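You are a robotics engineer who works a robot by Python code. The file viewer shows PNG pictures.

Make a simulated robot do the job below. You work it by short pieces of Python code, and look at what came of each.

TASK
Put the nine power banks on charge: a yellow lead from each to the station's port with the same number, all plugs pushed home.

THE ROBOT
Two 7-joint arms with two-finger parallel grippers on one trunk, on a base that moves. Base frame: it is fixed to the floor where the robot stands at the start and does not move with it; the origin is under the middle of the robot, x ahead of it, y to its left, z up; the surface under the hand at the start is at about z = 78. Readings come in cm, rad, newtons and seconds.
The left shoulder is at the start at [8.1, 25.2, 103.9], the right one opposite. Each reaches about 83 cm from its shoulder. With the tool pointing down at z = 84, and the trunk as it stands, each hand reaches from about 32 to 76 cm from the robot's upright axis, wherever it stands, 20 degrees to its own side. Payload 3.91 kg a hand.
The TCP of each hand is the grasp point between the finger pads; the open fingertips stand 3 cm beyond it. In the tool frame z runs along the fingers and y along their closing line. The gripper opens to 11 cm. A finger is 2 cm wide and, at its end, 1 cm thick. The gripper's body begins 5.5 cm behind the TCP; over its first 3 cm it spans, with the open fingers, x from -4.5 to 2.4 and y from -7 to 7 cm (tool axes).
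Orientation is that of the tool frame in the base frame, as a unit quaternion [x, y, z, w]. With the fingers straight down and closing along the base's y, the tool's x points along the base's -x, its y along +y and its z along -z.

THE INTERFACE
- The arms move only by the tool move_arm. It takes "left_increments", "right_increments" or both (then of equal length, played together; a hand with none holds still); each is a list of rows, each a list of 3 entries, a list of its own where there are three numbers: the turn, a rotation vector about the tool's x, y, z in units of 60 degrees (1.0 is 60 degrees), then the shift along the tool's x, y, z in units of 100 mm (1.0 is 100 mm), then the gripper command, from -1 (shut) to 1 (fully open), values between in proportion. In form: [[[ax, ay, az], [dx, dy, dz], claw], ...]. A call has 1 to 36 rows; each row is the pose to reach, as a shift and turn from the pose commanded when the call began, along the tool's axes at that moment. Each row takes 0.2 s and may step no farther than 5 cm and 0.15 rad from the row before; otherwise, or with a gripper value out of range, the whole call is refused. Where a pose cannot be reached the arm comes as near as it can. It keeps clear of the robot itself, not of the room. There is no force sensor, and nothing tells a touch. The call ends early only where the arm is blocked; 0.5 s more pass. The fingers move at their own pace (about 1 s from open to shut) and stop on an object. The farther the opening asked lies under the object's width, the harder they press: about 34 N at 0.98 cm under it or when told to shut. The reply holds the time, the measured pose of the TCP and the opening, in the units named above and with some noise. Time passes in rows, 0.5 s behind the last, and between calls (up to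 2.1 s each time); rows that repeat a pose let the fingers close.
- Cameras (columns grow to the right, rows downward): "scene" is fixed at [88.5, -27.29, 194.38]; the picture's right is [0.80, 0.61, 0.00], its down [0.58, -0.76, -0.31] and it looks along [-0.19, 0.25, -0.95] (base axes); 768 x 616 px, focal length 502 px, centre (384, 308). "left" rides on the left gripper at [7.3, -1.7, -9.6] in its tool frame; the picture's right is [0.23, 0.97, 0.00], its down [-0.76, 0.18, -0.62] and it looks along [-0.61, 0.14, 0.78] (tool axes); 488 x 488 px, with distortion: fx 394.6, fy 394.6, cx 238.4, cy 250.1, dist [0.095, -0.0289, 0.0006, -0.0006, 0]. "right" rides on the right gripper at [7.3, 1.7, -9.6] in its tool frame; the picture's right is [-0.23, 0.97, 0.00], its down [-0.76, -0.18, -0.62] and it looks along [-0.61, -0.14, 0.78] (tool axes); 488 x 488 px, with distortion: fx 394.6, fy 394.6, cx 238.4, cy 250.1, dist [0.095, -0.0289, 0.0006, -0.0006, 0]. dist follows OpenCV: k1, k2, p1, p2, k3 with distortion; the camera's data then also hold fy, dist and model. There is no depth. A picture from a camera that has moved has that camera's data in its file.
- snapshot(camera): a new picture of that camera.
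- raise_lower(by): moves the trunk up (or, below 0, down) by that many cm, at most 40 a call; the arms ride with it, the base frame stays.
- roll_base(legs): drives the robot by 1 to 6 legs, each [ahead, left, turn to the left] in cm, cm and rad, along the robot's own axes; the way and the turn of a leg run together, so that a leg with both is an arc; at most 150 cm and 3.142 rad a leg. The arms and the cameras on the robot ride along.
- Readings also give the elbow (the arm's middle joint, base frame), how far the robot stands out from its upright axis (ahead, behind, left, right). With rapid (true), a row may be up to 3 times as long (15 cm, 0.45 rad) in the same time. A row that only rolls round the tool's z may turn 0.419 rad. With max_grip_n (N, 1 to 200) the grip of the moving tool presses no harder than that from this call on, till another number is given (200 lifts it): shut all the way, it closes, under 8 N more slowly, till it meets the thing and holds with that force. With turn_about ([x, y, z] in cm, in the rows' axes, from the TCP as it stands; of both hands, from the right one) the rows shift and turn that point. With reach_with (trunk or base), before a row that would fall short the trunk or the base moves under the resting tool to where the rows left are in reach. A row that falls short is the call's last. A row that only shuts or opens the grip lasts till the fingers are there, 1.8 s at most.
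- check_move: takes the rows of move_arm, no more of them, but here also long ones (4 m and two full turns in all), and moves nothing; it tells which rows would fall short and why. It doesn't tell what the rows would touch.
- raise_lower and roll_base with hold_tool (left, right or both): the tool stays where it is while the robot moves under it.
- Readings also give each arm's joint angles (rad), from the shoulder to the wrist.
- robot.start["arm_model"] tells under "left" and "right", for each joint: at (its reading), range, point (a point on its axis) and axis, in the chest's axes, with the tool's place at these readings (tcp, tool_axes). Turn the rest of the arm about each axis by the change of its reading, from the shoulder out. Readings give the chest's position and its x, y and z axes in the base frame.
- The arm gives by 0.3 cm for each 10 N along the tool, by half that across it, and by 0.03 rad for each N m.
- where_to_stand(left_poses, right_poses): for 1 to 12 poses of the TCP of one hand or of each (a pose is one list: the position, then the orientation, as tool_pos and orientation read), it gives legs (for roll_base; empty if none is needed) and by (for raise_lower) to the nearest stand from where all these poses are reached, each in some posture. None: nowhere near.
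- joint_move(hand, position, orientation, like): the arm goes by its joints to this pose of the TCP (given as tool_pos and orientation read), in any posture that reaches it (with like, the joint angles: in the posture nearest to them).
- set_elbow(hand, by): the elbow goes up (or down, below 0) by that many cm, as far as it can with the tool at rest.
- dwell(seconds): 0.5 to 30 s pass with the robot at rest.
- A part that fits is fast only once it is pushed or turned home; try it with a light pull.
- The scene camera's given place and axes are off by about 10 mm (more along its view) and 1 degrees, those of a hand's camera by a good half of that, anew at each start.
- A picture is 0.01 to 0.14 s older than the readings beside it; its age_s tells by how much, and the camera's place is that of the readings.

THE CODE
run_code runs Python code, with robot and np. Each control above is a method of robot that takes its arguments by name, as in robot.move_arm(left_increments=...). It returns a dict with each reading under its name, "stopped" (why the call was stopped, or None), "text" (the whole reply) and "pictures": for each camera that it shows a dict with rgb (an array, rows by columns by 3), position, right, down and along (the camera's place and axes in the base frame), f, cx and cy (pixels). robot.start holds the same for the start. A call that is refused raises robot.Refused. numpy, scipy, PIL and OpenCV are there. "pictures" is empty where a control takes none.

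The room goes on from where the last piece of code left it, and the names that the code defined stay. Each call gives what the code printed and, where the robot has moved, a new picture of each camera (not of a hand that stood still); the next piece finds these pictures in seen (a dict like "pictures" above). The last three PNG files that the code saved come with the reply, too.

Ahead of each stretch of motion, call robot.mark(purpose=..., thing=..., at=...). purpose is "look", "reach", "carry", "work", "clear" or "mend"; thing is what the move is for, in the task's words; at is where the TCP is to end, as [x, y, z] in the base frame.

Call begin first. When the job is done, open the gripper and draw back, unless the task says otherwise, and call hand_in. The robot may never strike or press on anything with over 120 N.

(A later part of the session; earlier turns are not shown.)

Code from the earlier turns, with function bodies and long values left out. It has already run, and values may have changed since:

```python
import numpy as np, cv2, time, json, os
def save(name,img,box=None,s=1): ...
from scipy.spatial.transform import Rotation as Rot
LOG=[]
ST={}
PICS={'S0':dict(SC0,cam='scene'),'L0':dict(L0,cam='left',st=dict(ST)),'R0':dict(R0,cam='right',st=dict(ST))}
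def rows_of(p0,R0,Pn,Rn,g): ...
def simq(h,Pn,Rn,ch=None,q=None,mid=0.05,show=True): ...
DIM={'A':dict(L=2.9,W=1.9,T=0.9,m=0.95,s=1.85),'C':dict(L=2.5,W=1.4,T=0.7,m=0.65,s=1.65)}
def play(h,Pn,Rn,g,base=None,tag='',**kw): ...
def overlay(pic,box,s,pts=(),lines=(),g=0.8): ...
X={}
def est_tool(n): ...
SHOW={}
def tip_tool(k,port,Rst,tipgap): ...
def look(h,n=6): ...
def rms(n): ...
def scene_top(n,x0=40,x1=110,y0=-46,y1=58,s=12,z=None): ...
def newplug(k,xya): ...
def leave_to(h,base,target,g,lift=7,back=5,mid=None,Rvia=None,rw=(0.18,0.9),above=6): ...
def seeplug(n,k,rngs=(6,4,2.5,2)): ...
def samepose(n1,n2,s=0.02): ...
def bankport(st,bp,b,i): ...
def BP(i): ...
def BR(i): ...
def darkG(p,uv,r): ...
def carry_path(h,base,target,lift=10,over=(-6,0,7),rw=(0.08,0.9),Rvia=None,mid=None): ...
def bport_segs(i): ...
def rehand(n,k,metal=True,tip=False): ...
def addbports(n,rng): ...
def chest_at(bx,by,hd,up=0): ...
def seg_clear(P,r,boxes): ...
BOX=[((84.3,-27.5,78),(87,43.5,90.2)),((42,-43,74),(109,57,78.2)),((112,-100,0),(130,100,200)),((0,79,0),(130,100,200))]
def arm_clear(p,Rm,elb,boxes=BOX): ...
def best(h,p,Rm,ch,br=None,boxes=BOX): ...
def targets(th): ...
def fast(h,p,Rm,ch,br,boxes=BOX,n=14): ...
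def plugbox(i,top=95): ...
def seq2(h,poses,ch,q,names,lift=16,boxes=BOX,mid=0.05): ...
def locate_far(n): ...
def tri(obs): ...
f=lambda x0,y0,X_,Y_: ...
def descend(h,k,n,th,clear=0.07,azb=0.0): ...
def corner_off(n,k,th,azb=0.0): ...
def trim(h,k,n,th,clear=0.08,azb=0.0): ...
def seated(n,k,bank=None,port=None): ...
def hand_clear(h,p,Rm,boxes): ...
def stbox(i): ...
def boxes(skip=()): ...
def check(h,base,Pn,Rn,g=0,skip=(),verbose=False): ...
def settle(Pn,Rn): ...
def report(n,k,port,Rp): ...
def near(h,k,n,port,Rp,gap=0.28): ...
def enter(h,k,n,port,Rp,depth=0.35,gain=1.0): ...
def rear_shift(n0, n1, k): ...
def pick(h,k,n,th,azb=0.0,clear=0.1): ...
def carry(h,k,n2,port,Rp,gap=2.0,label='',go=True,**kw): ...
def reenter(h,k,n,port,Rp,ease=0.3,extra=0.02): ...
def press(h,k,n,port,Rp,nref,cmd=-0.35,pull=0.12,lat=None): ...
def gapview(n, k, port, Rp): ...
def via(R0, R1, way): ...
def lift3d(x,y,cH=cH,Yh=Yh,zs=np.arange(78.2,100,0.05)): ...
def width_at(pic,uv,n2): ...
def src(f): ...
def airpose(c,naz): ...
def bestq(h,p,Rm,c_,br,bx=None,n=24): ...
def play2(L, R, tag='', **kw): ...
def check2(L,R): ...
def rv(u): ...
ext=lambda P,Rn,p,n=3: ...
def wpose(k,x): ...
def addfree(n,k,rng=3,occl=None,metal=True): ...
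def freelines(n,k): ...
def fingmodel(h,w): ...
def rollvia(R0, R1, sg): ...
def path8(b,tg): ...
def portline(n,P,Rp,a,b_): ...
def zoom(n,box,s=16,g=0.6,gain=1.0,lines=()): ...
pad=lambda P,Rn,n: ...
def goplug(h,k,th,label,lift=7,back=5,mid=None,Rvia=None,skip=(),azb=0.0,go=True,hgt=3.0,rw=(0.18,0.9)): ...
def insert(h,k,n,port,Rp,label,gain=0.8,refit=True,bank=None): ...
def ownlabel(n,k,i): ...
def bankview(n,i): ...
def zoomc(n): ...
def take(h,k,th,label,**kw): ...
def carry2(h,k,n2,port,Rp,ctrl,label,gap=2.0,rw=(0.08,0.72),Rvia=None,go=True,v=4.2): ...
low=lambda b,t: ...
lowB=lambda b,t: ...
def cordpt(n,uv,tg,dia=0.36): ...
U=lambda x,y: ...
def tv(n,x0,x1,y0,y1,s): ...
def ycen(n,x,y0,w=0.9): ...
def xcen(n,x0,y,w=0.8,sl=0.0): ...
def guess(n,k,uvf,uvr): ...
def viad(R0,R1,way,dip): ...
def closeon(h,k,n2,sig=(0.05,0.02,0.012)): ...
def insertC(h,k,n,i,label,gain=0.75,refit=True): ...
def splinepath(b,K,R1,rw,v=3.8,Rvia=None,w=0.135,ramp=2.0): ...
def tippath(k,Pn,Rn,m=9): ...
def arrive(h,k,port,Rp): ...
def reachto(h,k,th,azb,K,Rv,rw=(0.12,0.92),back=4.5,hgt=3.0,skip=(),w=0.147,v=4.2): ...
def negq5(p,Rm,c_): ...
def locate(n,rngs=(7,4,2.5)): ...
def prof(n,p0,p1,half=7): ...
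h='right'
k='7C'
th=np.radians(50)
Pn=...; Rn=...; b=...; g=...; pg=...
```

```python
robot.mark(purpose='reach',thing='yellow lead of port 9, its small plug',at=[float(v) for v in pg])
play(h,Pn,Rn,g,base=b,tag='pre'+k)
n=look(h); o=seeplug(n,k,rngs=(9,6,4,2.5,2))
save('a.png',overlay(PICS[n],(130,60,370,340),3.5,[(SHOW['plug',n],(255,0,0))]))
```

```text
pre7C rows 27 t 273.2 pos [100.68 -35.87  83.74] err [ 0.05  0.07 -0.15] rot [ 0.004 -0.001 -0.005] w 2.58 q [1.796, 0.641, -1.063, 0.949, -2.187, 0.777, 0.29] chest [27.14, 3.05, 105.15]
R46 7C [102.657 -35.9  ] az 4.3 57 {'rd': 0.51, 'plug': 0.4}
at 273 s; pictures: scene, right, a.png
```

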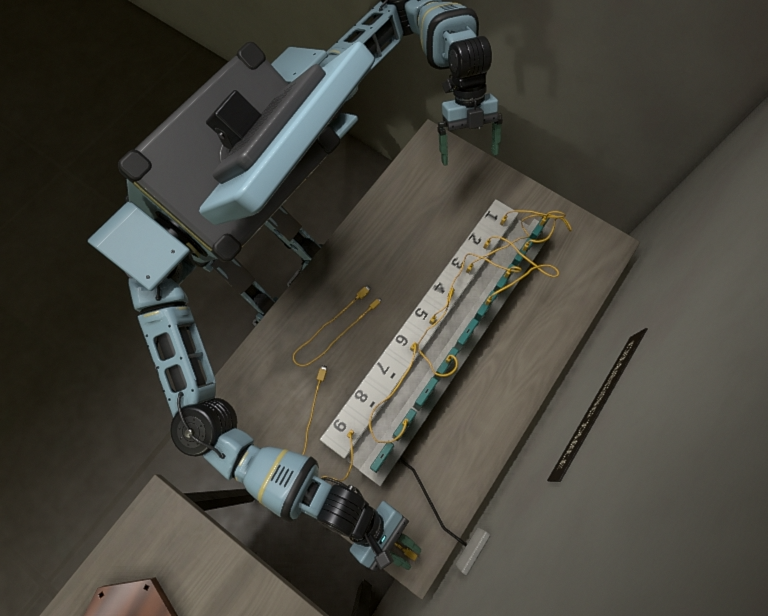

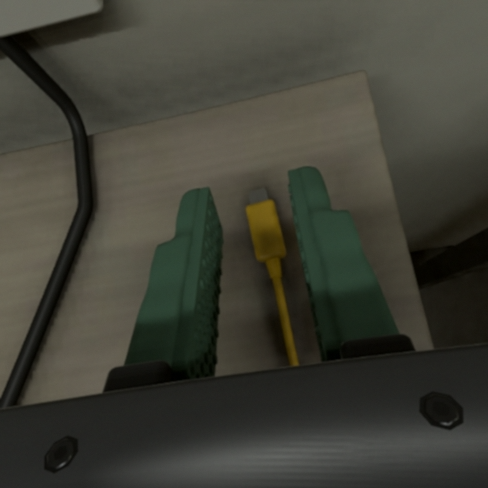

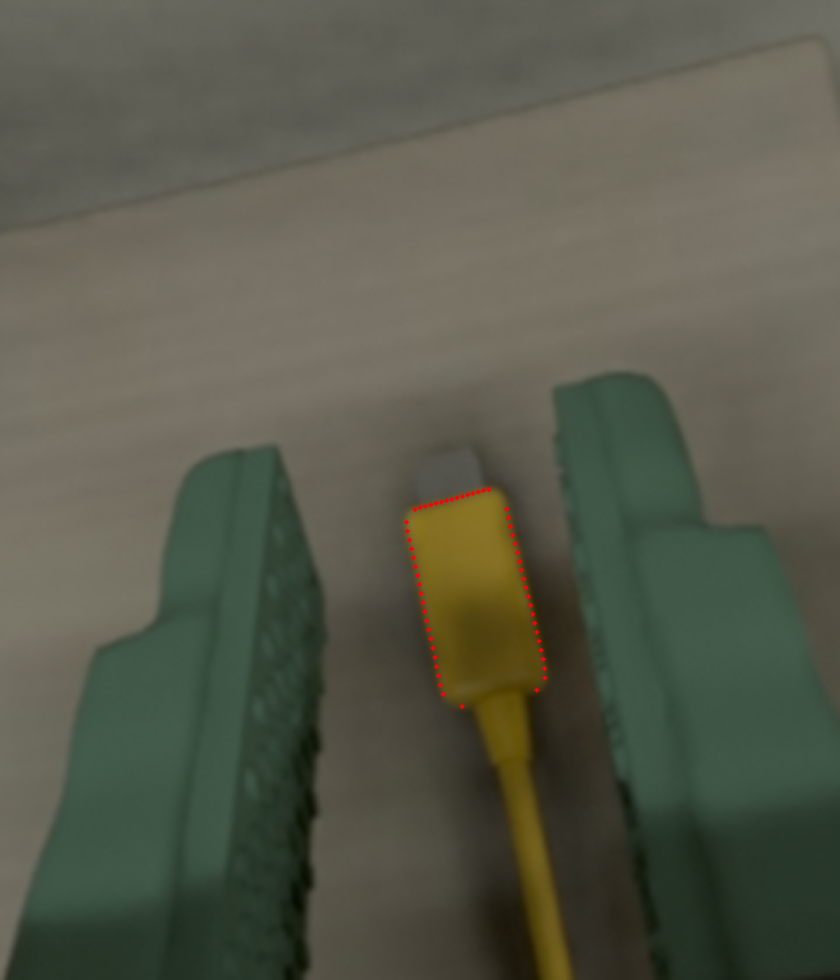

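```python
n2=pick(h,k,n,th,azb=0.0,clear=0.1); print(ST['right_width'])
```

```text
down7C rows 6 t 274.7 pos [100.64 -36.2   81.02] err [ 0.02 -0.15  0.03] rot [0.001 0.003 0.002] w 2.58 q [1.759, 0.628, -1.054, 0.887, -2.096, 0.709, 0.141] chest [27.14, 3.04, 105.15]
R47 7C [102.656 -35.899] az 4.4 69 {'rd': 0.81, 'plug': 0.29}
corner off (along, across, up) [ 0.001 -0.076  0.131] rot [0.    0.004 0.002] elbow [55.47, -39.81, 94.16]
shut7C t 275.5 w 1.17 [100.64, -36.19, 81.02]
raw in-hand [-0.592 -0.075  3.158] [-0.001  0.    -0.002]
in hand [ 0.008  0.013  0.006 -0.001  0.001  0.005] [-0.583 -0.013  3.16 ] {'hand': 0.18}
1.17
at 276 s; pictures: scene, right, c.png
```

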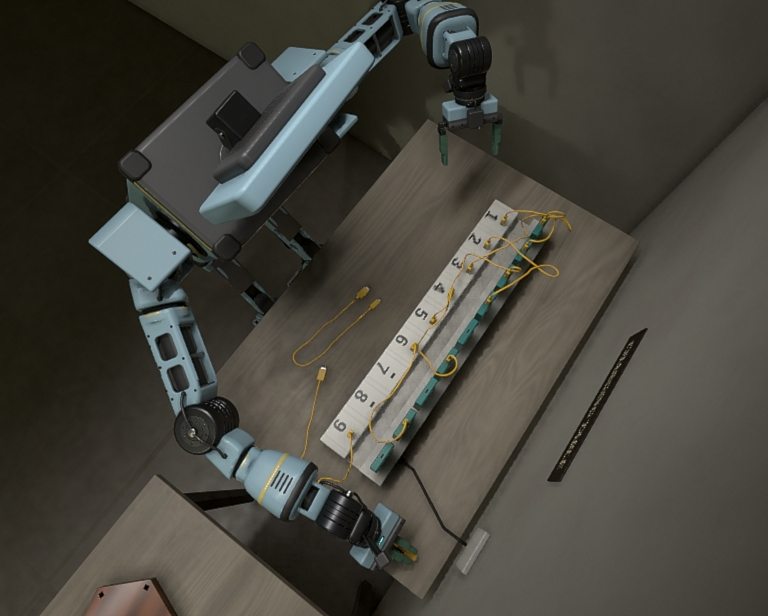

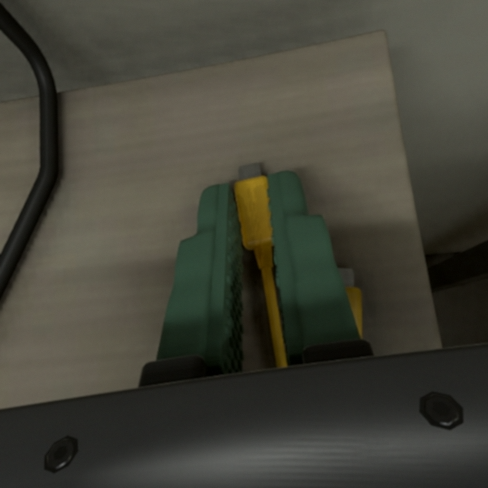

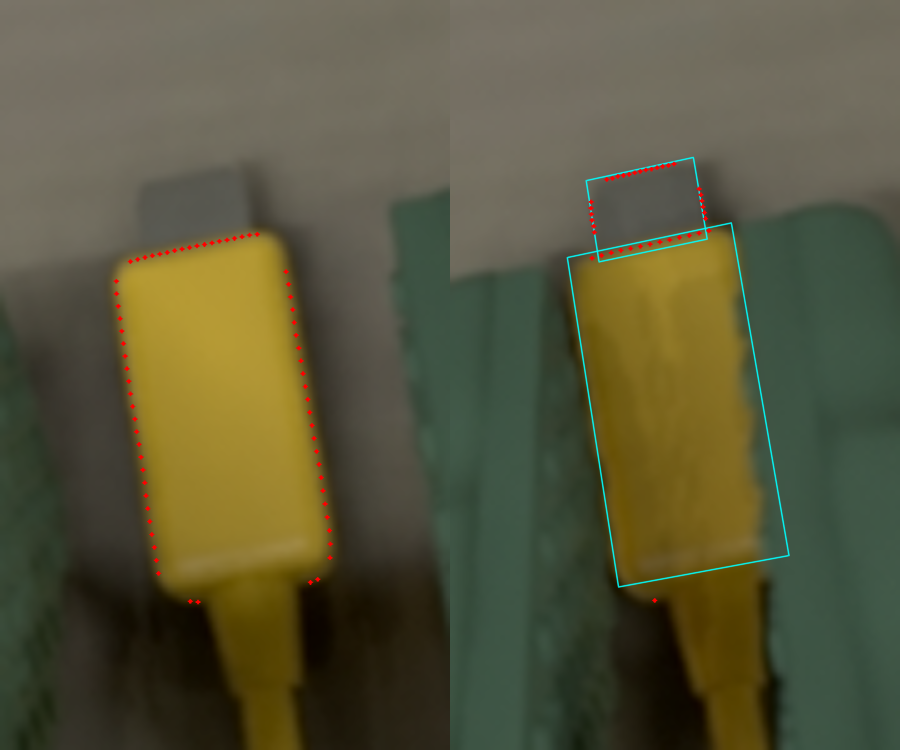

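```python
pos=7; port,Rp=BP(pos),BR(pos)
b=est_tool(n2); tg=tip_tool(k,port,Rp,2.0); print(port,tg[0])
p0=b[0]; t=tg[0]
K=[p0,p0+[-0.7,0,4],[93,-36,93.5],[81,-34,99],[74,-26,100.5],[74.5,-15,99],t+[-5,-0.7,0.9],t+[-2,0,0.15],t]
Pn,Rn=splinepath(b,K,tg[1],(0.1,0.78),v=4.2,Rvia=rollvia(b[1],tg[1],-1),w=0.147)
ok=check(h,b,Pn,Rn,-1); print(ok); tippath(k,Pn,Rn,40); o=simq(h,Pn[::2],Rn[::2],show=True,mid=0.02)
```

```text
[85.914 -8.005 90.172] [83.43  -8.051 96.132]
rows 29 sim err 0.00 margins [0.7  0.92 1.09 0.29 0.72 0.44 1.1 ] end q [ 2.24  0.52 -1.48  1.77 -2.13  1.44 -1.9 ] elbow [ 59. -36. 107.]
 clear arm 4.6 (row 0) hand 3.7 (row 1) tips [1, 4, 7, 9, 10, 9, 9, 9, 8, 8, 8, 7, 7, 7, 7, 7, 8, 8, 9, 10, 10, 10, 9, 8, 6, 3, 1, 1, 1]
  every row is in reach
True
[[104.5, -35.8, 79.6], [103.8, -35.8, 82.7], [102.1, -35.7, 86.1], [100.1, -35.6, 88.3], [98.2, -35.5, 89.9], [96.4, -35.4, 91.1], [94.6, -35.3, 92.1], [92.9, -35.2, 92.9], [91.2, -35.0, 93.6], [89.6, -34.8, 94.2], [88.0, -34.5, 94.7], [86.4, -34.1, 95.2], [84.9, -33.5, 95.5], [83.4, -32.7, 95.8], [81.9, -31.8, 96.1], [80.6, -30.8, 96.4], [79.3, -29.6, 96.5], [78.1, -28.2, 96.7], [77.2, -26.7, 96.7], [76.5, -25.0, 96.7], [76.0, -23.1, 96.5], [75.9, -20.9, 96.2], [76.2, -18.2, 95.7], [77.1, -14.5, 94.9], [78.7, -10.8, 94.0], [81.8, -8.3, 92.8], [84.9, -8.0, 92.2], [85.9, -8.0, 92.2], [85.9, -8.0, 92.2]]
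[100.5 -36.1  82.1] [ 1.77  0.64 -1.06  0.91 -2.1   0.73  0.15] err 0.00 mg 0.77 elb [ 55. -40.  95.] wr [ 86. -37.  94.]
[ 98.1 -36.1  88.6] [ 1.84  0.76 -1.07  1.14 -2.11  0.88  0.2 ] err 0.00 mg 0.75 elb [ 54. -43.  97.] wr [ 84. -37. 101.]
[ 94.4 -36.   92.5] [ 1.89  0.88 -1.11  1.36 -2.09  0.98  0.02] err 0.00 mg 0.77 elb [ 51. -46.  99.] wr [ 80. -37. 105.]
[ 90.9 -36.   94.8] [ 1.93  0.98 -1.14  1.52 -2.07  1.05 -0.19] err 0.00 mg 0.80 elb [ 49. -48. 101.] wr [ 77. -37. 108.]
[ 87.6 -35.8  96.5] [ 1.98  1.06 -1.16  1.66 -2.04  1.11 -0.42] err 0.00 mg 0.83 elb [ 47. -50. 102.] wr [ 74. -37. 110.]
[ 84.6 -35.3  97.8] [ 2.02  1.13 -1.18  1.78 -2.01  1.16 -0.66] err 0.00 mg 0.74 elb [ 45. -51. 103.] wr [ 71. -36. 111.]
[ 81.6 -34.3  98.8] [ 2.06  1.18 -1.2   1.89 -1.99  1.22 -0.88] err 0.00 mg 0.62 elb [ 44. -52. 104.] wr [ 68. -35. 112.]
[ 78.9 -32.6  99.6] [ 2.1   1.2  -1.21  2.   -1.98  1.28 -1.1 ] err 0.00 mg 0.51 elb [ 43. -52. 104.] wr [ 66. -33. 113.]
[ 76.4 -30.2 100.2] [ 2.14  1.2  -1.23  2.1  -1.97  1.35 -1.3 ] err 0.00 mg 0.42 elb [ 43. -52. 105.] wr [ 63. -31. 114.]
[ 74.5 -27.2 100.5] [ 2.18  1.16 -1.24  2.18 -1.97  1.43 -1.48] err 0.00 mg 0.34 elb [ 44. -52. 105.] wr [ 62. -28. 115.]
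[ 73.4 -23.4 100.4] [ 2.22  1.07 -1.28  2.22 -1.98  1.5  -1.66] err 0.00 mg 0.29 elb [ 47. -50. 106.] wr [ 61. -24. 115.]
[ 73.7 -18.3  99.7] [ 2.25  0.91 -1.34  2.2  -2.01  1.56 -1.82] err 0.00 mg 0.31 elb [ 51. -47. 107.] wr [ 61. -19. 114.]
[ 76.2 -10.8  97.9] [ 2.25  0.67 -1.41  2.07 -2.09  1.58 -1.8 ] err 0.00 mg 0.43 elb [ 56. -41. 107.] wr [ 64. -11. 112.]
[82.4 -8.  96.2] [ 2.22  0.53 -1.45  1.81 -2.15  1.48 -1.89] err 0.00 mg 0.53 elb [ 59. -37. 106.] wr [ 70.  -8. 111.]
[83.4 -8.1 96.1] [ 2.22  0.52 -1.46  1.77 -2.14  1.45 -1.91] err 0.00 mg 0.55 elb [ 59. -36. 106.] wr [ 71.  -8. 111.]
at 276 s; pictures: scene
```

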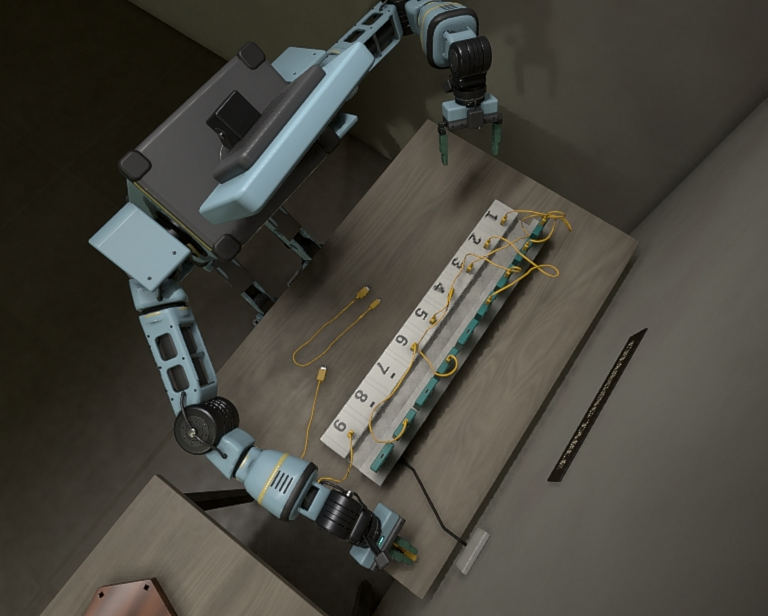

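```python
K=[p0,p0+[-0.7,0.2,4],[93,-35,93.5],[81,-33.5,99],[74,-26,100.5],[74.5,-15,99],t+[-5,-0.7,0.9],t+[-2,0,0.15],t]
Pn,Rn=splinepath(b,K,tg[1],(0.1,0.78),v=4.2,Rvia=rollvia(b[1],tg[1],-1),w=0.147)
if check(h,b,Pn,Rn,-1):
    robot.mark(purpose='carry',thing='yellow lead of port 9, small plug to power bank 9',at=[float(v) for v in t-[0,0,2.65]])
    play(h,Pn,Rn,-1,base=b,tag='carry'+k); n=arrive(h,k,port,Rp)
    ns=look('scene',6); save('b.png',scene_top(ns,52,110,-46,10,14))
```

```text
rows 29 sim err 0.00 margins [0.7  0.92 1.08 0.29 0.73 0.44 1.1 ] end q [ 2.24  0.52 -1.48  1.77 -2.13  1.44 -1.9 ] elbow [ 59. -36. 107.]
 clear arm 4.6 (row 0) hand 3.2 (row 3) tips [1, 4, 7, 9, 9, 9, 8, 8, 8, 8, 7, 7, 7, 7, 7, 7, 8, 8, 9, 10, 10, 10, 9, 8, 6, 3, 1, 1, 1]
  every row is in reach
carry7C rows 29 t 281.5 pos [83.56 -7.95 96.12] err [ 0.13  0.1  -0.01] rot [-0.001 -0.005 -0.001] w 1.17 q [2.211, 0.517, -1.445, 1.768, -2.154, 1.464, -1.915] chest [27.13, 3.04, 105.19]
([19, 53, 55], [23])
slip [ 0.004  0.     0.001  0.    -0.     0.001]
R49 offset [ 0.104 -0.039  2.113] tilt [-0.001 -0.005 -0.003] {'rd': 1.3, 'lab6': 0.14, 'lab7': 0.24, 'lab8': 0.38, 'bpe7': 0.14}
at 282 s; pictures: scene, right, a.png, b.png
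```

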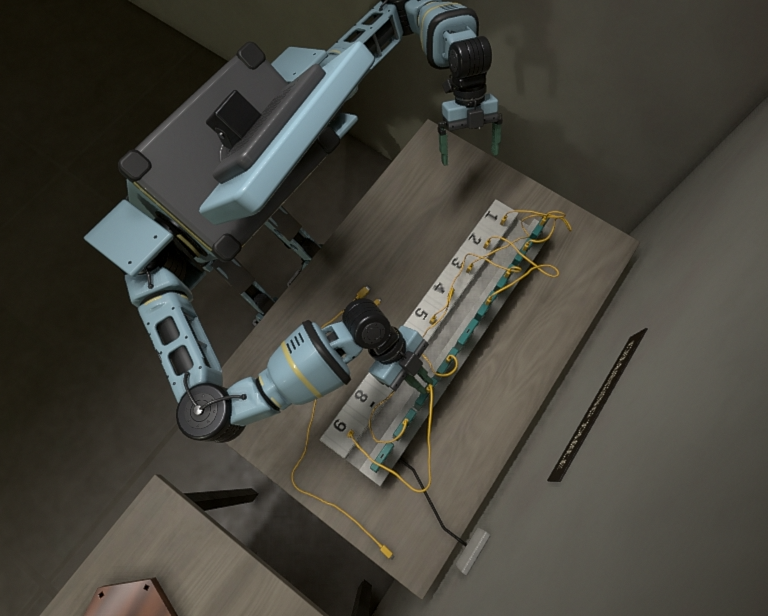

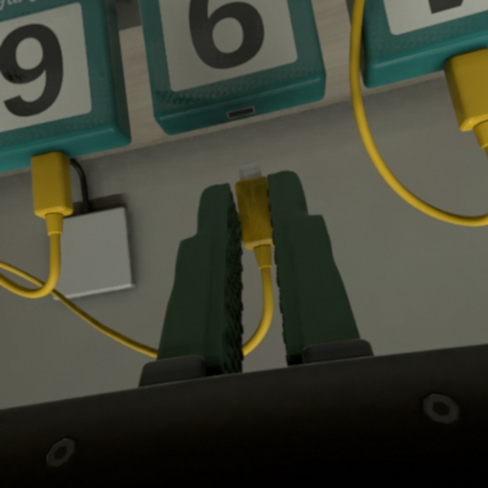

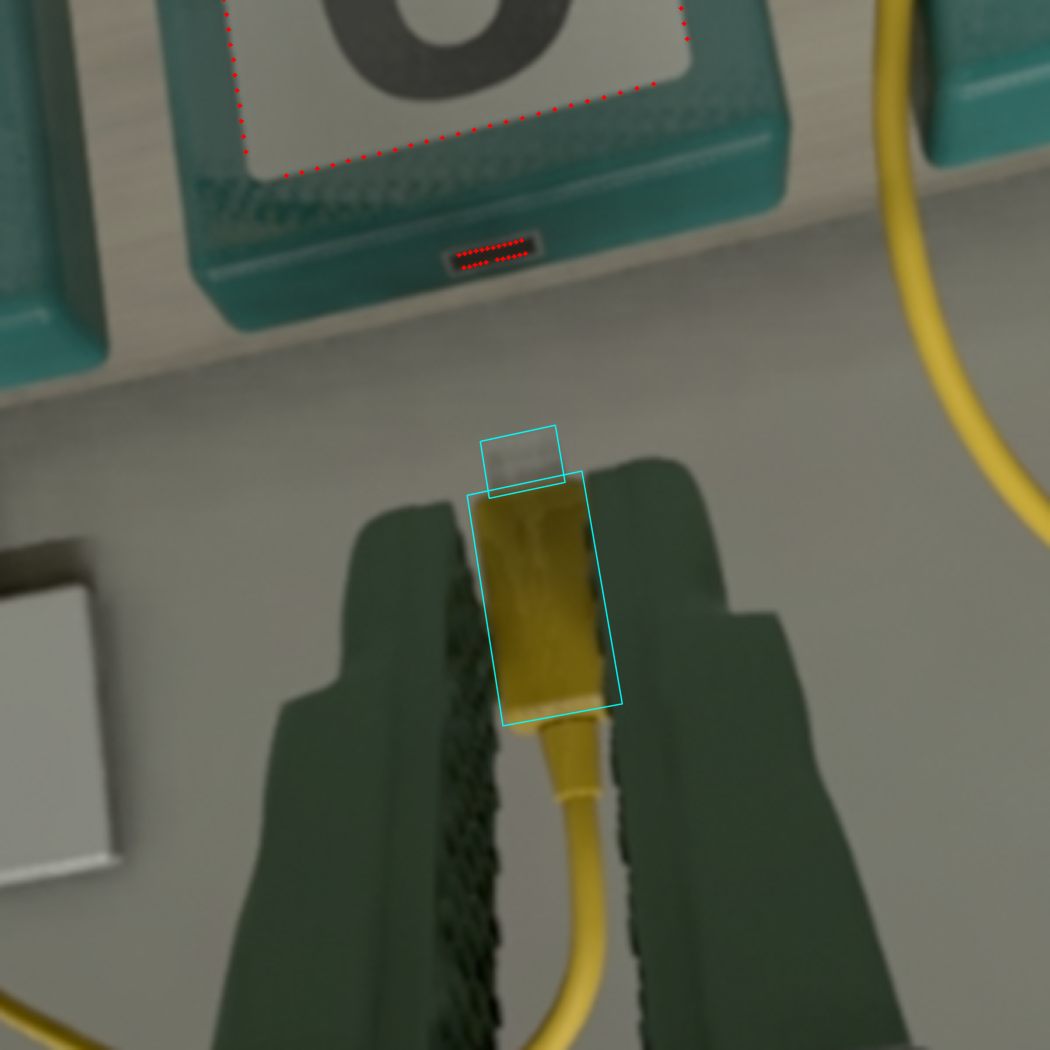

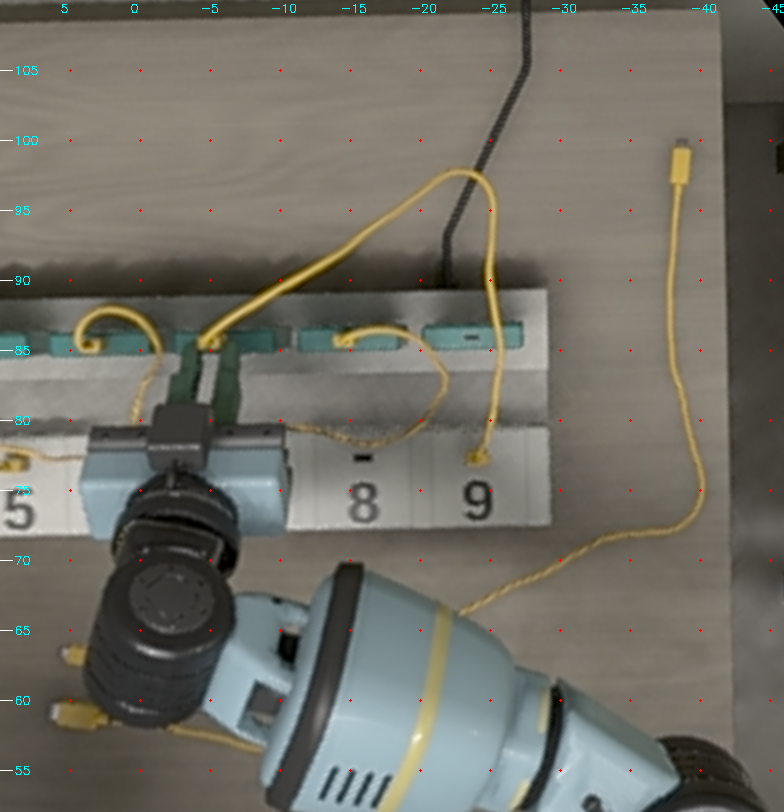

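```python
n=insertC(h,k,n,pos,'yellow lead of port 9, small plug into power bank 9')
```

```text
hand [ 0.012  0.001  0.005  0.001 -0.     0.001] 0.24
near7C rows 5 t 282.8 pos [83.31 -8.04 94.19] err [-0.12  0.02 -0.22] rot [ 0.005 -0.006 -0.002] w 1.17 q [2.18, 0.524, -1.464, 1.787, -2.192, 1.445, -1.89] chest [27.12, 3.04, 105.19]
R50 offset [-0.07   0.045  0.104] tilt [ 0.004 -0.004 -0.003] {'rd': 0.96, 'lab6': 0.28, 'lab7': 0.15, 'lab8': 0.2}
own (array([-0.075,  0.048,  0.098]), array([ 0.004, -0.005, -0.002]), 0.07)
enter7C rows 5 t 284.2 pos [83.38 -7.94 94.01] err [-0.1   0.15  0.05] rot [-0.001 -0.006  0.002] w 1.17 q [2.178, 0.524, -1.468, 1.787, -2.196, 1.44, -1.897] chest [27.1, 3.04, 105.19]
R51 offset [-0.041  0.077 -0.081] tilt [-0.001 -0.006  0.004] {'rd': 0.86, 'lab6': 0.51, 'lab7': 0.33, 'lab8': 0.24}
slip [-0.006 -0.006  0.001 -0.    -0.     0.002]
own (array([-0.064,  0.076, -0.089]), array([-0.001, -0.008,  0.004]), 0.08)
press7C rows 7 t 285.9 pos [83.38 -8.   93.63] err [-0.13  0.14 -0.17] rot [-0.002  0.002  0.004] w 1.17 q [2.169, 0.527, -1.471, 1.787, -2.196, 1.436, -1.897] chest [27.15, 3.04, 105.18]
R52 offset [-0.096 -0.008 -0.615] tilt [-0.001  0.002  0.004] {'rd': 1.24, 'lab6': 1.16, 'lab7': 0.39, 'lab8': 0.3}
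slip (np.float64(0.0), np.float64(1.0)) DEPTH 0.62 of 0.63
own (array([-0.074,  0.014, -0.645]), array([-0.004,  0.002,  0.006]), 0.08)
at 286 s; pictures: scene, right, b.png, a.png
```

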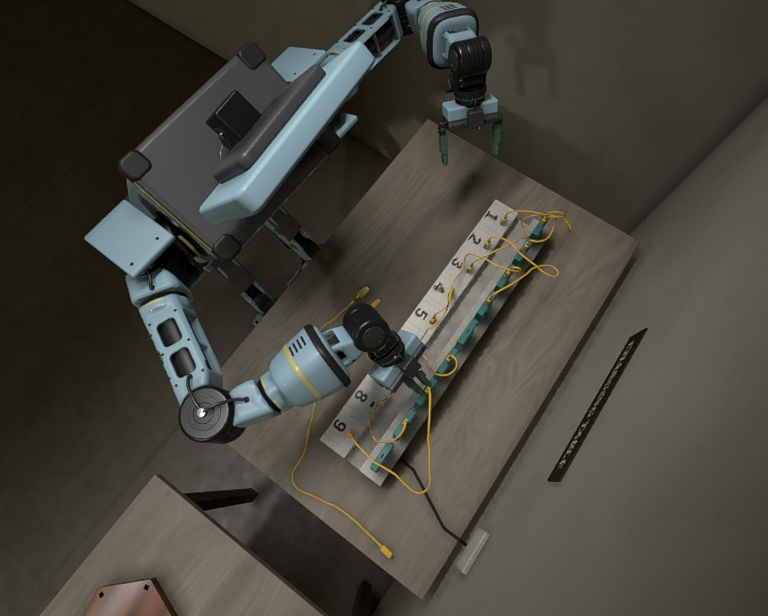

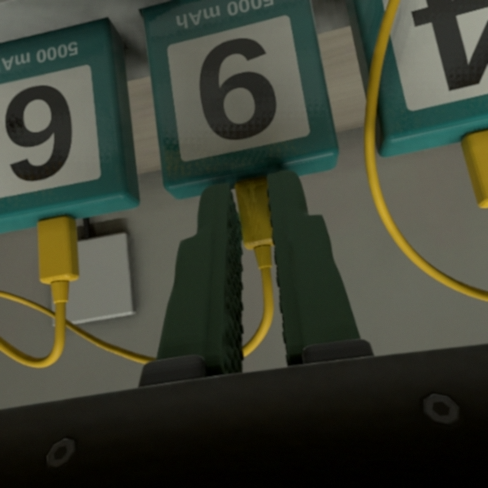

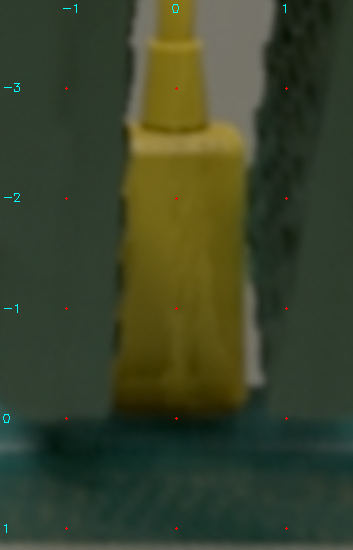

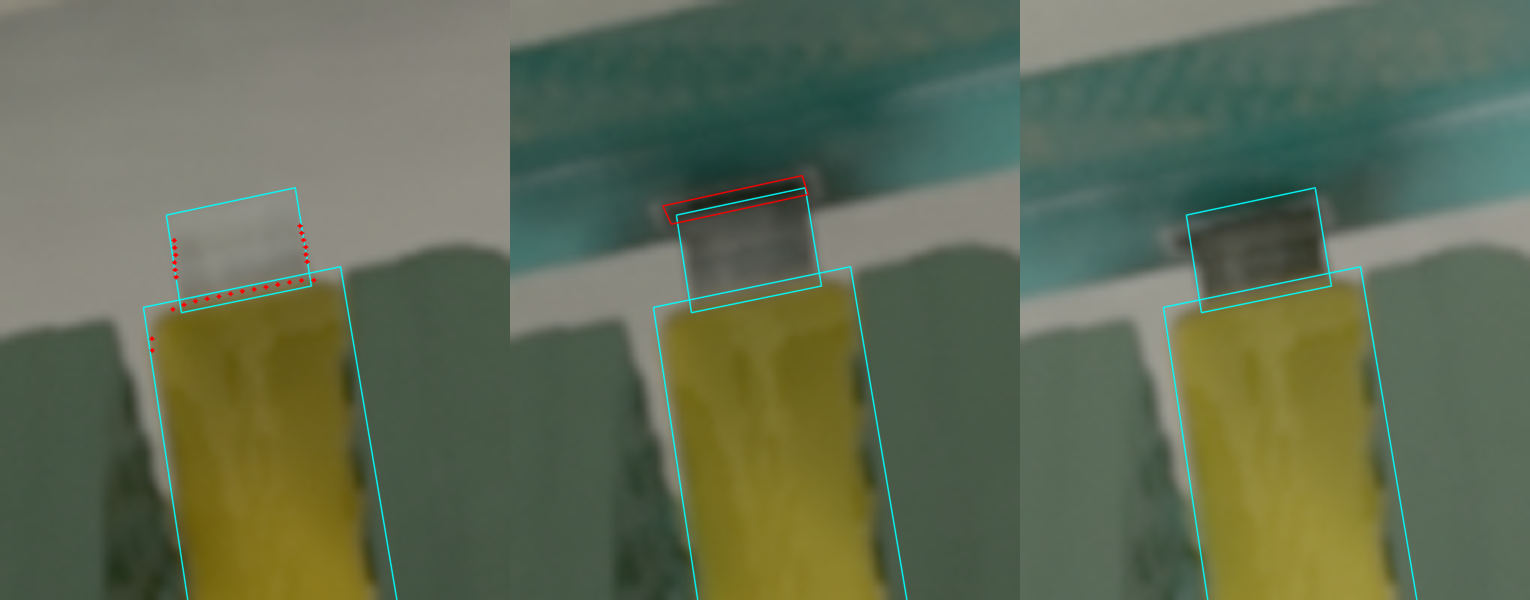

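```python
k='5C'; th=np.radians(50)
ns=look('scene',8); save('a.png',scene_top(ns,74,104,-44,-14,30))
newplug(k,[98.6,-38.5,-0.08])
ok,b,Pn,Rn,g,pg=reachto(h,k,th,0.0,[[77.5,-14,101],[79,-28,101],[88,-37,94.5]],lambda a,b:rollvia(a,b,1),skip=[('B',7)],rw=(0.14,0.92))
print(ok,pg); o=simq(h,Pn[::2],Rn[::2],show=True,mid=0.02)
print(np.round([p+R_@[7.3,1.7,-9.6] for p,R_ in zip(Pn,Rn)],0)[::2].tolist())
print(np.round([p+R_@[0,0,3] for p,R_ in zip(Pn,Rn)],0)[::2].tolist())
```

```text
rows 28 sim err 0.00 margins [0.68 0.93 1.09 0.44 0.55 0.44 1.11] end q [ 1.75  0.8  -1.1   1.21 -2.31  0.84  0.56] elbow [ 52. -44.  95.]
 clear arm 5.6 (row 27) hand 3.1 (row 27) tips [0, 0, 3, 6, 6, 7, 7, 7, 8, 8, 8, 8, 7, 7, 6, 6, 7, 7, 7, 8, 8, 9, 10, 10, 10, 8, 4, 2]
  right hand would fall short: row 26, 27, 28 (row 26: joint 7 at its end (1 is at the shoulder); short by 1.3 cm and 2.758 rad; another posture of the arm reaches the last pose; with reach_with the robot looks for a place from which the rows are in reach)
False [ 96.567 -38.337  80.892]
[83.5 -8.1 93.8] [ 2.18  0.53 -1.47  1.78 -2.19  1.43 -1.9 ] err 0.00 mg 0.57 elb [ 59. -36. 105.] wr [ 71.  -8. 108.]
[80.1 -8.5 97.8] [ 2.25  0.57 -1.43  1.9  -2.11  1.53 -1.86] err 0.00 mg 0.48 elb [ 58. -38. 107.] wr [ 68.  -9. 112.]
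[ 77.5 -13.9 101. ] [ 2.27  0.73 -1.35  2.03 -2.04  1.58 -1.71] err 0.00 mg 0.43 elb [ 55. -42. 108.] wr [ 65. -14. 115.]
[ 77.  -18.4 101.9] [ 2.25  0.85 -1.29  2.07 -2.03  1.57 -1.52] err 0.00 mg 0.44 elb [ 52. -45. 107.] wr [ 64. -18. 116.]
[ 77.3 -22.1 102. ] [ 2.21  0.95 -1.25  2.08 -2.03  1.54 -1.32] err 0.00 mg 0.44 elb [ 50. -48. 106.] wr [ 64. -22. 116.]
[ 78.1 -25.4 101.7] [ 2.17  1.02 -1.21  2.06 -2.04  1.49 -1.12] err 0.00 mg 0.45 elb [ 48. -49. 105.] wr [ 65. -25. 115.]
[ 79.1 -28.2 100.9] [ 2.11  1.07 -1.19  2.03 -2.06  1.43 -0.91] err 0.00 mg 0.49 elb [ 47. -50. 104.] wr [ 66. -28. 115.]
[ 80.4 -30.8  99.8] [ 2.06  1.1  -1.16  1.98 -2.09  1.37 -0.69] err 0.00 mg 0.53 elb [ 46. -51. 104.] wr [ 67. -30. 113.]
[ 82.  -33.   98.5] [ 2.    1.12 -1.14  1.92 -2.12  1.3  -0.47] err 0.00 mg 0.60 elb [ 45. -51. 103.] wr [ 68. -32. 112.]
[ 84.1 -34.9  96.9] [ 1.95  1.11 -1.12  1.84 -2.15  1.23 -0.24] err 0.00 mg 0.68 elb [ 46. -51. 102.] wr [ 70. -34. 110.]
[ 86.7 -36.5  95.2] [ 1.89  1.07 -1.11  1.73 -2.18  1.16 -0.02] err 0.00 mg 0.68 elb [ 46. -50. 101.] wr [ 73. -36. 108.]
[ 90.2 -37.6  93.4] [ 1.86  1.   -1.08  1.57 -2.22  1.09  0.19] err 0.00 mg 0.65 elb [ 48. -49.  99.] wr [ 76. -37. 106.]
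[ 94.3 -38.2  91. ] [ 1.82  0.88 -1.06  1.37 -2.26  1.01  0.39] err 0.00 mg 0.61 elb [ 51. -46.  98.] wr [ 80. -37. 103.]
[ 96.7 -38.3  85.2] [ 1.75  0.8  -1.05  1.22 -2.31  0.88  0.53] err 0.00 mg 0.55 elb [ 52. -44.  95.] wr [ 82. -37.  97.]
[[72.0, -7.0, 96.0], [68.0, -7.0, 100.0], [66.0, -11.0, 104.0], [66.0, -14.0, 105.0], [68.0, -16.0, 106.0], [70.0, -18.0, 107.0], [72.0, -21.0, 108.0], [75.0, -23.0, 108.0], [78.0, -26.0, 108.0], [81.0, -29.0, 107.0], [84.0, -33.0, 107.0], [88.0, -36.0, 105.0], [92.0, -38.0, 103.0], [94.0, -40.0, 97.0]]
[[85.0, -8.0, 92.0], [82.0, -8.0, 96.0], [79.0, -14.0, 99.0], [79.0, -18.0, 100.0], [79.0, -22.0, 100.0], [80.0, -25.0, 100.0], [81.0, -28.0, 99.0], [83.0, -31.0, 98.0], [84.0, -33.0, 96.0], [86.0, -35.0, 95.0], [89.0, -37.0, 93.0], [92.0, -38.0, 91.0], [97.0, -38.0, 89.0], [99.0, -39.0, 83.0]]
at 286 s; pictures: scene, a.png
```

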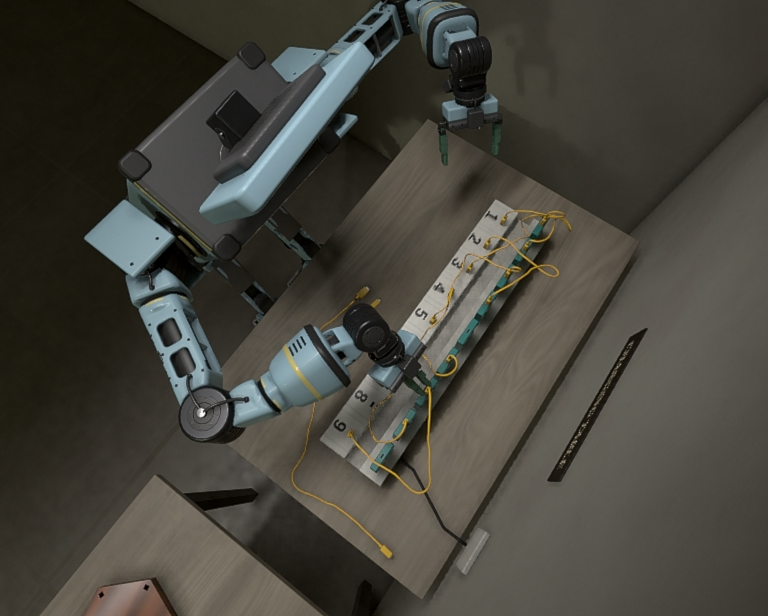

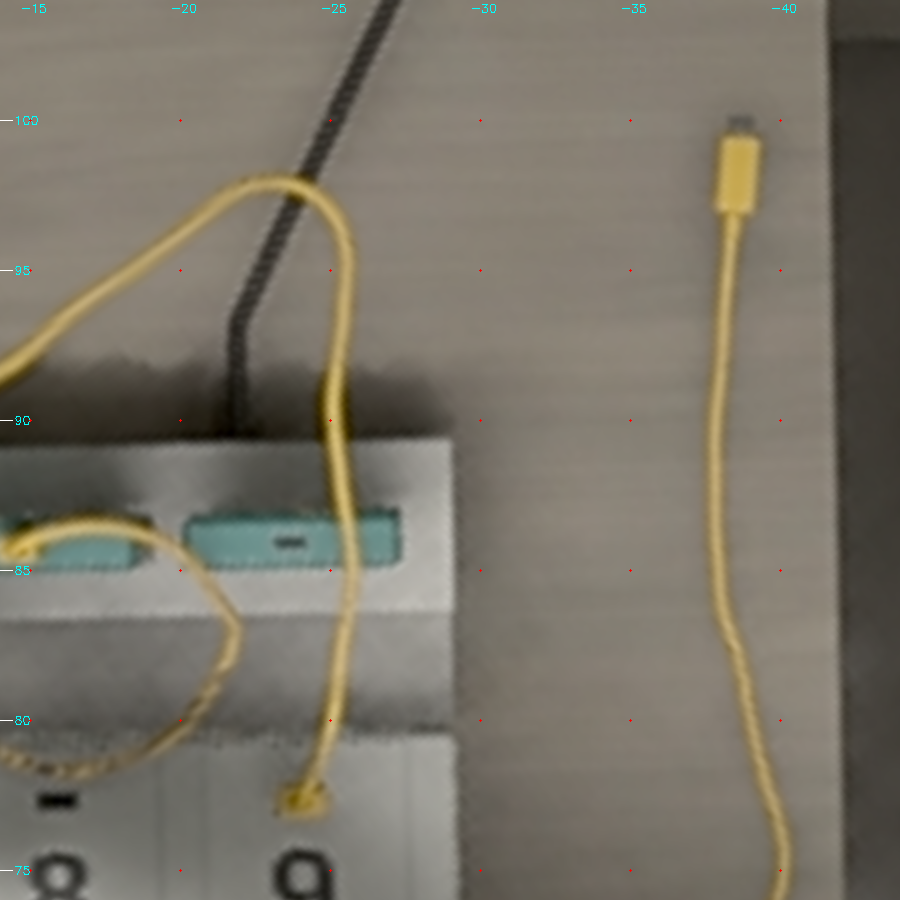

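```python
rr=rows_of(b[0],b[1],Pn,Rn,g); print(np.round([r[0] for r in rr[-6:]],3), np.round([np.linalg.norm(r[0])*60 for r in rr[-6:]],1))
ok,b,Pn,Rn,g,pg=reachto(h,k,th,0.085,[[77.5,-14,101],[79,-28,101],[88,-37,94.5]],lambda a,b:rollvia(a,b,1),skip=[('B',7)],rw=(0.14,0.92))
rr=rows_of(b[0],b[1],Pn,Rn,g); print(ok,np.round([np.linalg.norm(r[0])*60 for r in rr[-6:]],1))
```

```text
[[-0.171 -0.125  2.621]
 [-0.196 -0.124  2.755]
 [-0.223 -0.12   2.888]
 [ 0.247  0.111 -2.953]
 [ 0.249  0.106 -2.92 ]
 [ 0.249  0.106 -2.92 ]] [157.8 165.9 174.  177.9 176.  176. ]
rows 27 sim err 0.00 margins [0.68 0.93 1.09 0.44 0.66 0.44 1.11] end q [ 1.75  0.82 -1.1   1.19 -2.2   0.79  0.41] elbow [ 52. -45.  96.]
 clear arm 6.8 (row 26) hand 4.1 (row 26) tips [0, 0, 4, 6, 6, 7, 7, 7, 8, 8, 8, 7, 7, 6, 6, 6, 7, 7, 8, 8, 9, 9, 10, 10, 8, 4, 2]
  right hand would fall short: row 26, 27 (row 26: joint 7 at its end (1 is at the shoulder); short by 1.8 cm and 2.81 rad; another posture of the arm reaches the last pose; with reach_with the robot looks for a place from which the rows are in reach)
False [153.5 161.8 170.1 178.4 179.4 179.4]
at 286 s; pictures: scene
```

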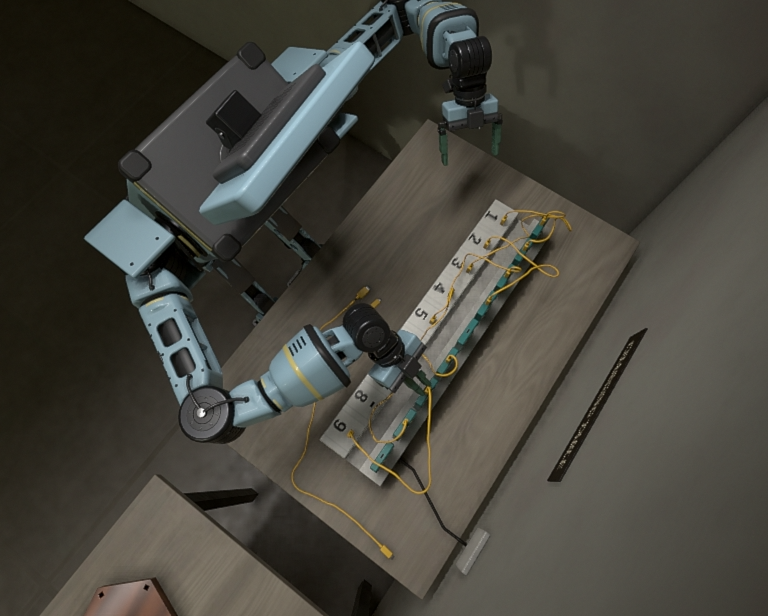

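```python
def rows_of(p0,R0,Pn,Rn,g):
    g=np.broadcast_to(g,len(Pn)); out=[]; prev=np.zeros(3)
    for p,Rm,gg in zip(Pn,Rn,g):
        v=Rot.from_matrix(R0.T@Rm).as_rotvec(); a=np.linalg.norm(v)
        if a>1e-6:
            w=v*(1-2*np.pi/a)
            if np.linalg.norm(w-prev)<np.linalg.norm(v-prev): v=w
        prev=v; out.append([[float(x) for x in v/(np.pi/3)],[float(x) for x in (p-p0)@R0/10],float(gg)])
    return out
ok,b,Pn,Rn,g,pg=reachto(h,k,th,0.0,[[77.5,-14,101],[79,-28,101],[88,-37,94.5]],lambda a,b:rollvia(a,b,1),skip=[('B',7)],rw=(0.14,0.92))
rr=rows_of(b[0],b[1],Pn,Rn,g); print(ok,np.round([np.linalg.norm(r[0])*60 for r in rr[-6:]],1))
```

```text
rows 28 sim err 0.00 margins [0.68 0.93 1.09 0.44 0.55 0.44 1.11] end q [ 1.75  0.8  -1.1   1.21 -2.31  0.84  0.56] elbow [ 52. -44.  95.]
 clear arm 5.6 (row 27) hand 3.1 (row 27) tips [0, 0, 3, 6, 6, 7, 7, 7, 8, 8, 8, 8, 7, 7, 6, 6, 7, 7, 7, 8, 8, 9, 10, 10, 10, 8, 4, 2]
  every row is in reach
True [157.8 165.9 174.  182.1 184.  184. ]
at 286 s; pictures: scene
```

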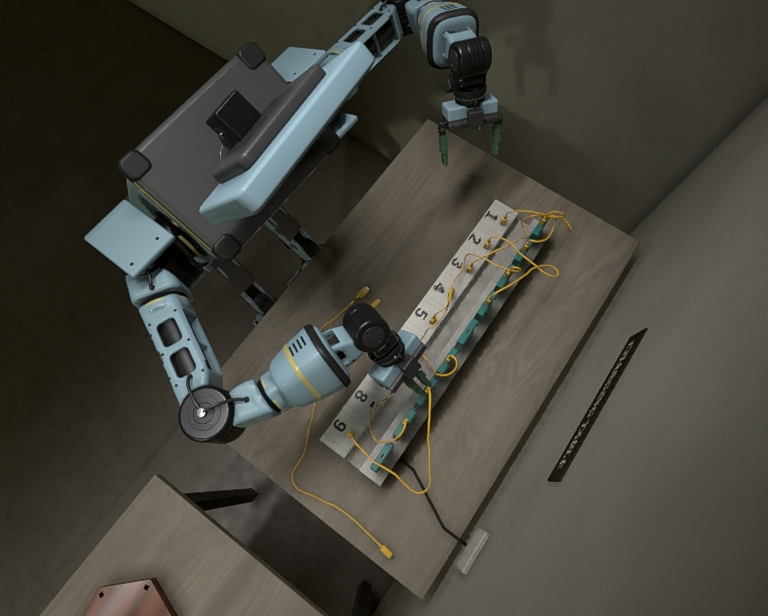

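```python
robot.mark(purpose='reach',thing='yellow lead for power bank 7, its small plug',at=[float(v) for v in pg])
play(h,Pn,Rn,g,base=b,tag='pre'+k)
n=look(h); o=seeplug(n,k,rngs=(9,6,4,2.5,2))
save('a.png',overlay(PICS[n],(130,60,370,340),3.5,[(SHOW['plug',n],(255,0,0))]))
```

```text
pre5C rows 28 t 292.1 pos [ 96.56 -38.24  83.67] err [-0.01  0.1  -0.22] rot [-0.002  0.001  0.004] w 2.56 q [1.667, 0.771, -0.962, 1.21, -2.363, 0.878, 0.504] chest [27.14, 3.03, 105.22]
R53 5C [ 98.231 -38.491] az -5.4 59 {'rd': 0.28, 'plug': 0.49}
at 292 s; pictures: scene, right, a.png
```

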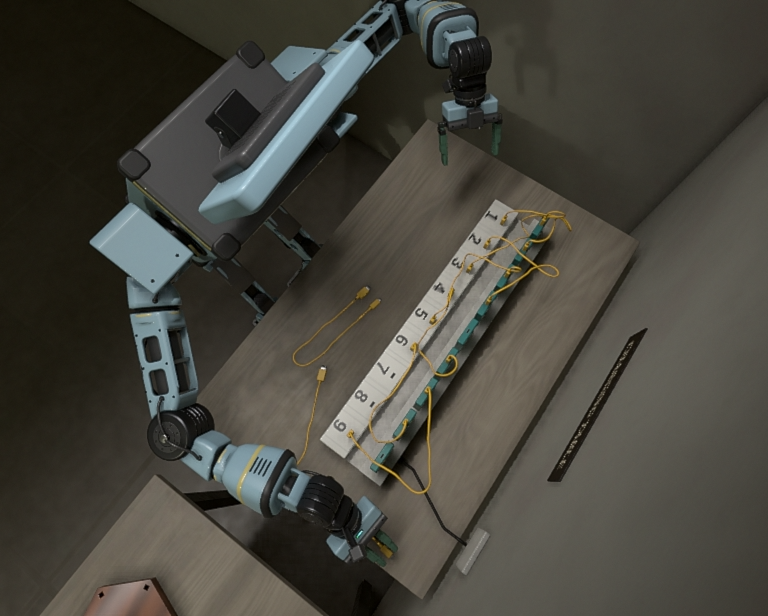

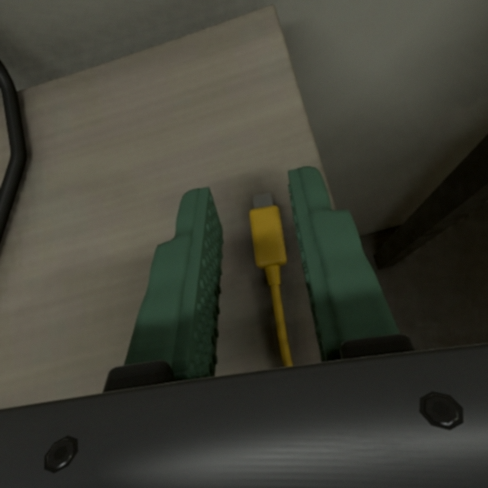

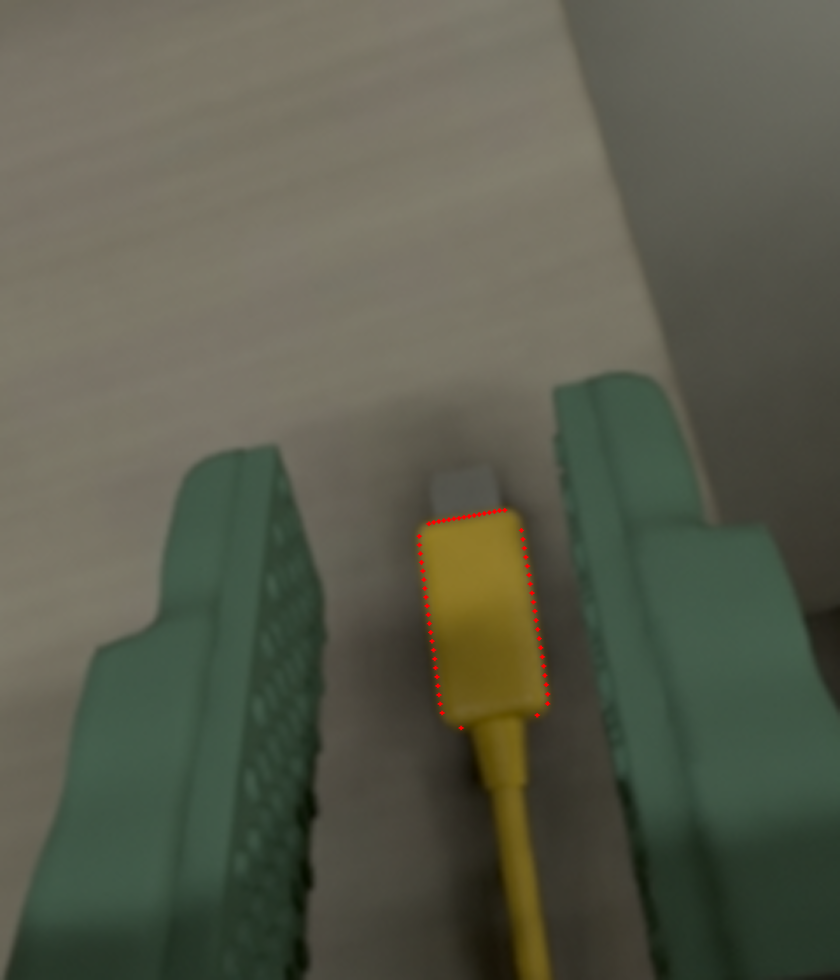

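```python
n2=pick(h,k,n,th,azb=0.0,clear=0.1); print(ST['right_width'])
```

```text
down5C rows 6 t 293.4 pos [ 96.22 -38.17  81.05] err [0.02 0.13 0.06] rot [-0.001 -0.002 -0.004] w 2.56 q [1.642, 0.775, -1.0, 1.216, -2.407, 0.841, 0.579] chest [27.13, 3.0, 105.25]
R54 5C [ 98.231 -38.492] az -5.5 69 {'rd': 0.93, 'plug': 0.42}
corner off (along, across, up) [-0.092  0.107  0.197] rot [-0.003  0.    -0.002] elbow [51.65, -43.69, 92.75]
shut5C t 294.0 w 1.16 [96.28, -38.14, 80.95]
raw in-hand [-0.584  0.107  3.273] [0.003 0.    0.002]
in hand [-0.     0.005  0.008 -0.001  0.001  0.002] [-0.578 -0.005  3.268] {'hand': 0.76}
1.16
at 294 s; pictures: scene, right, c.png
```

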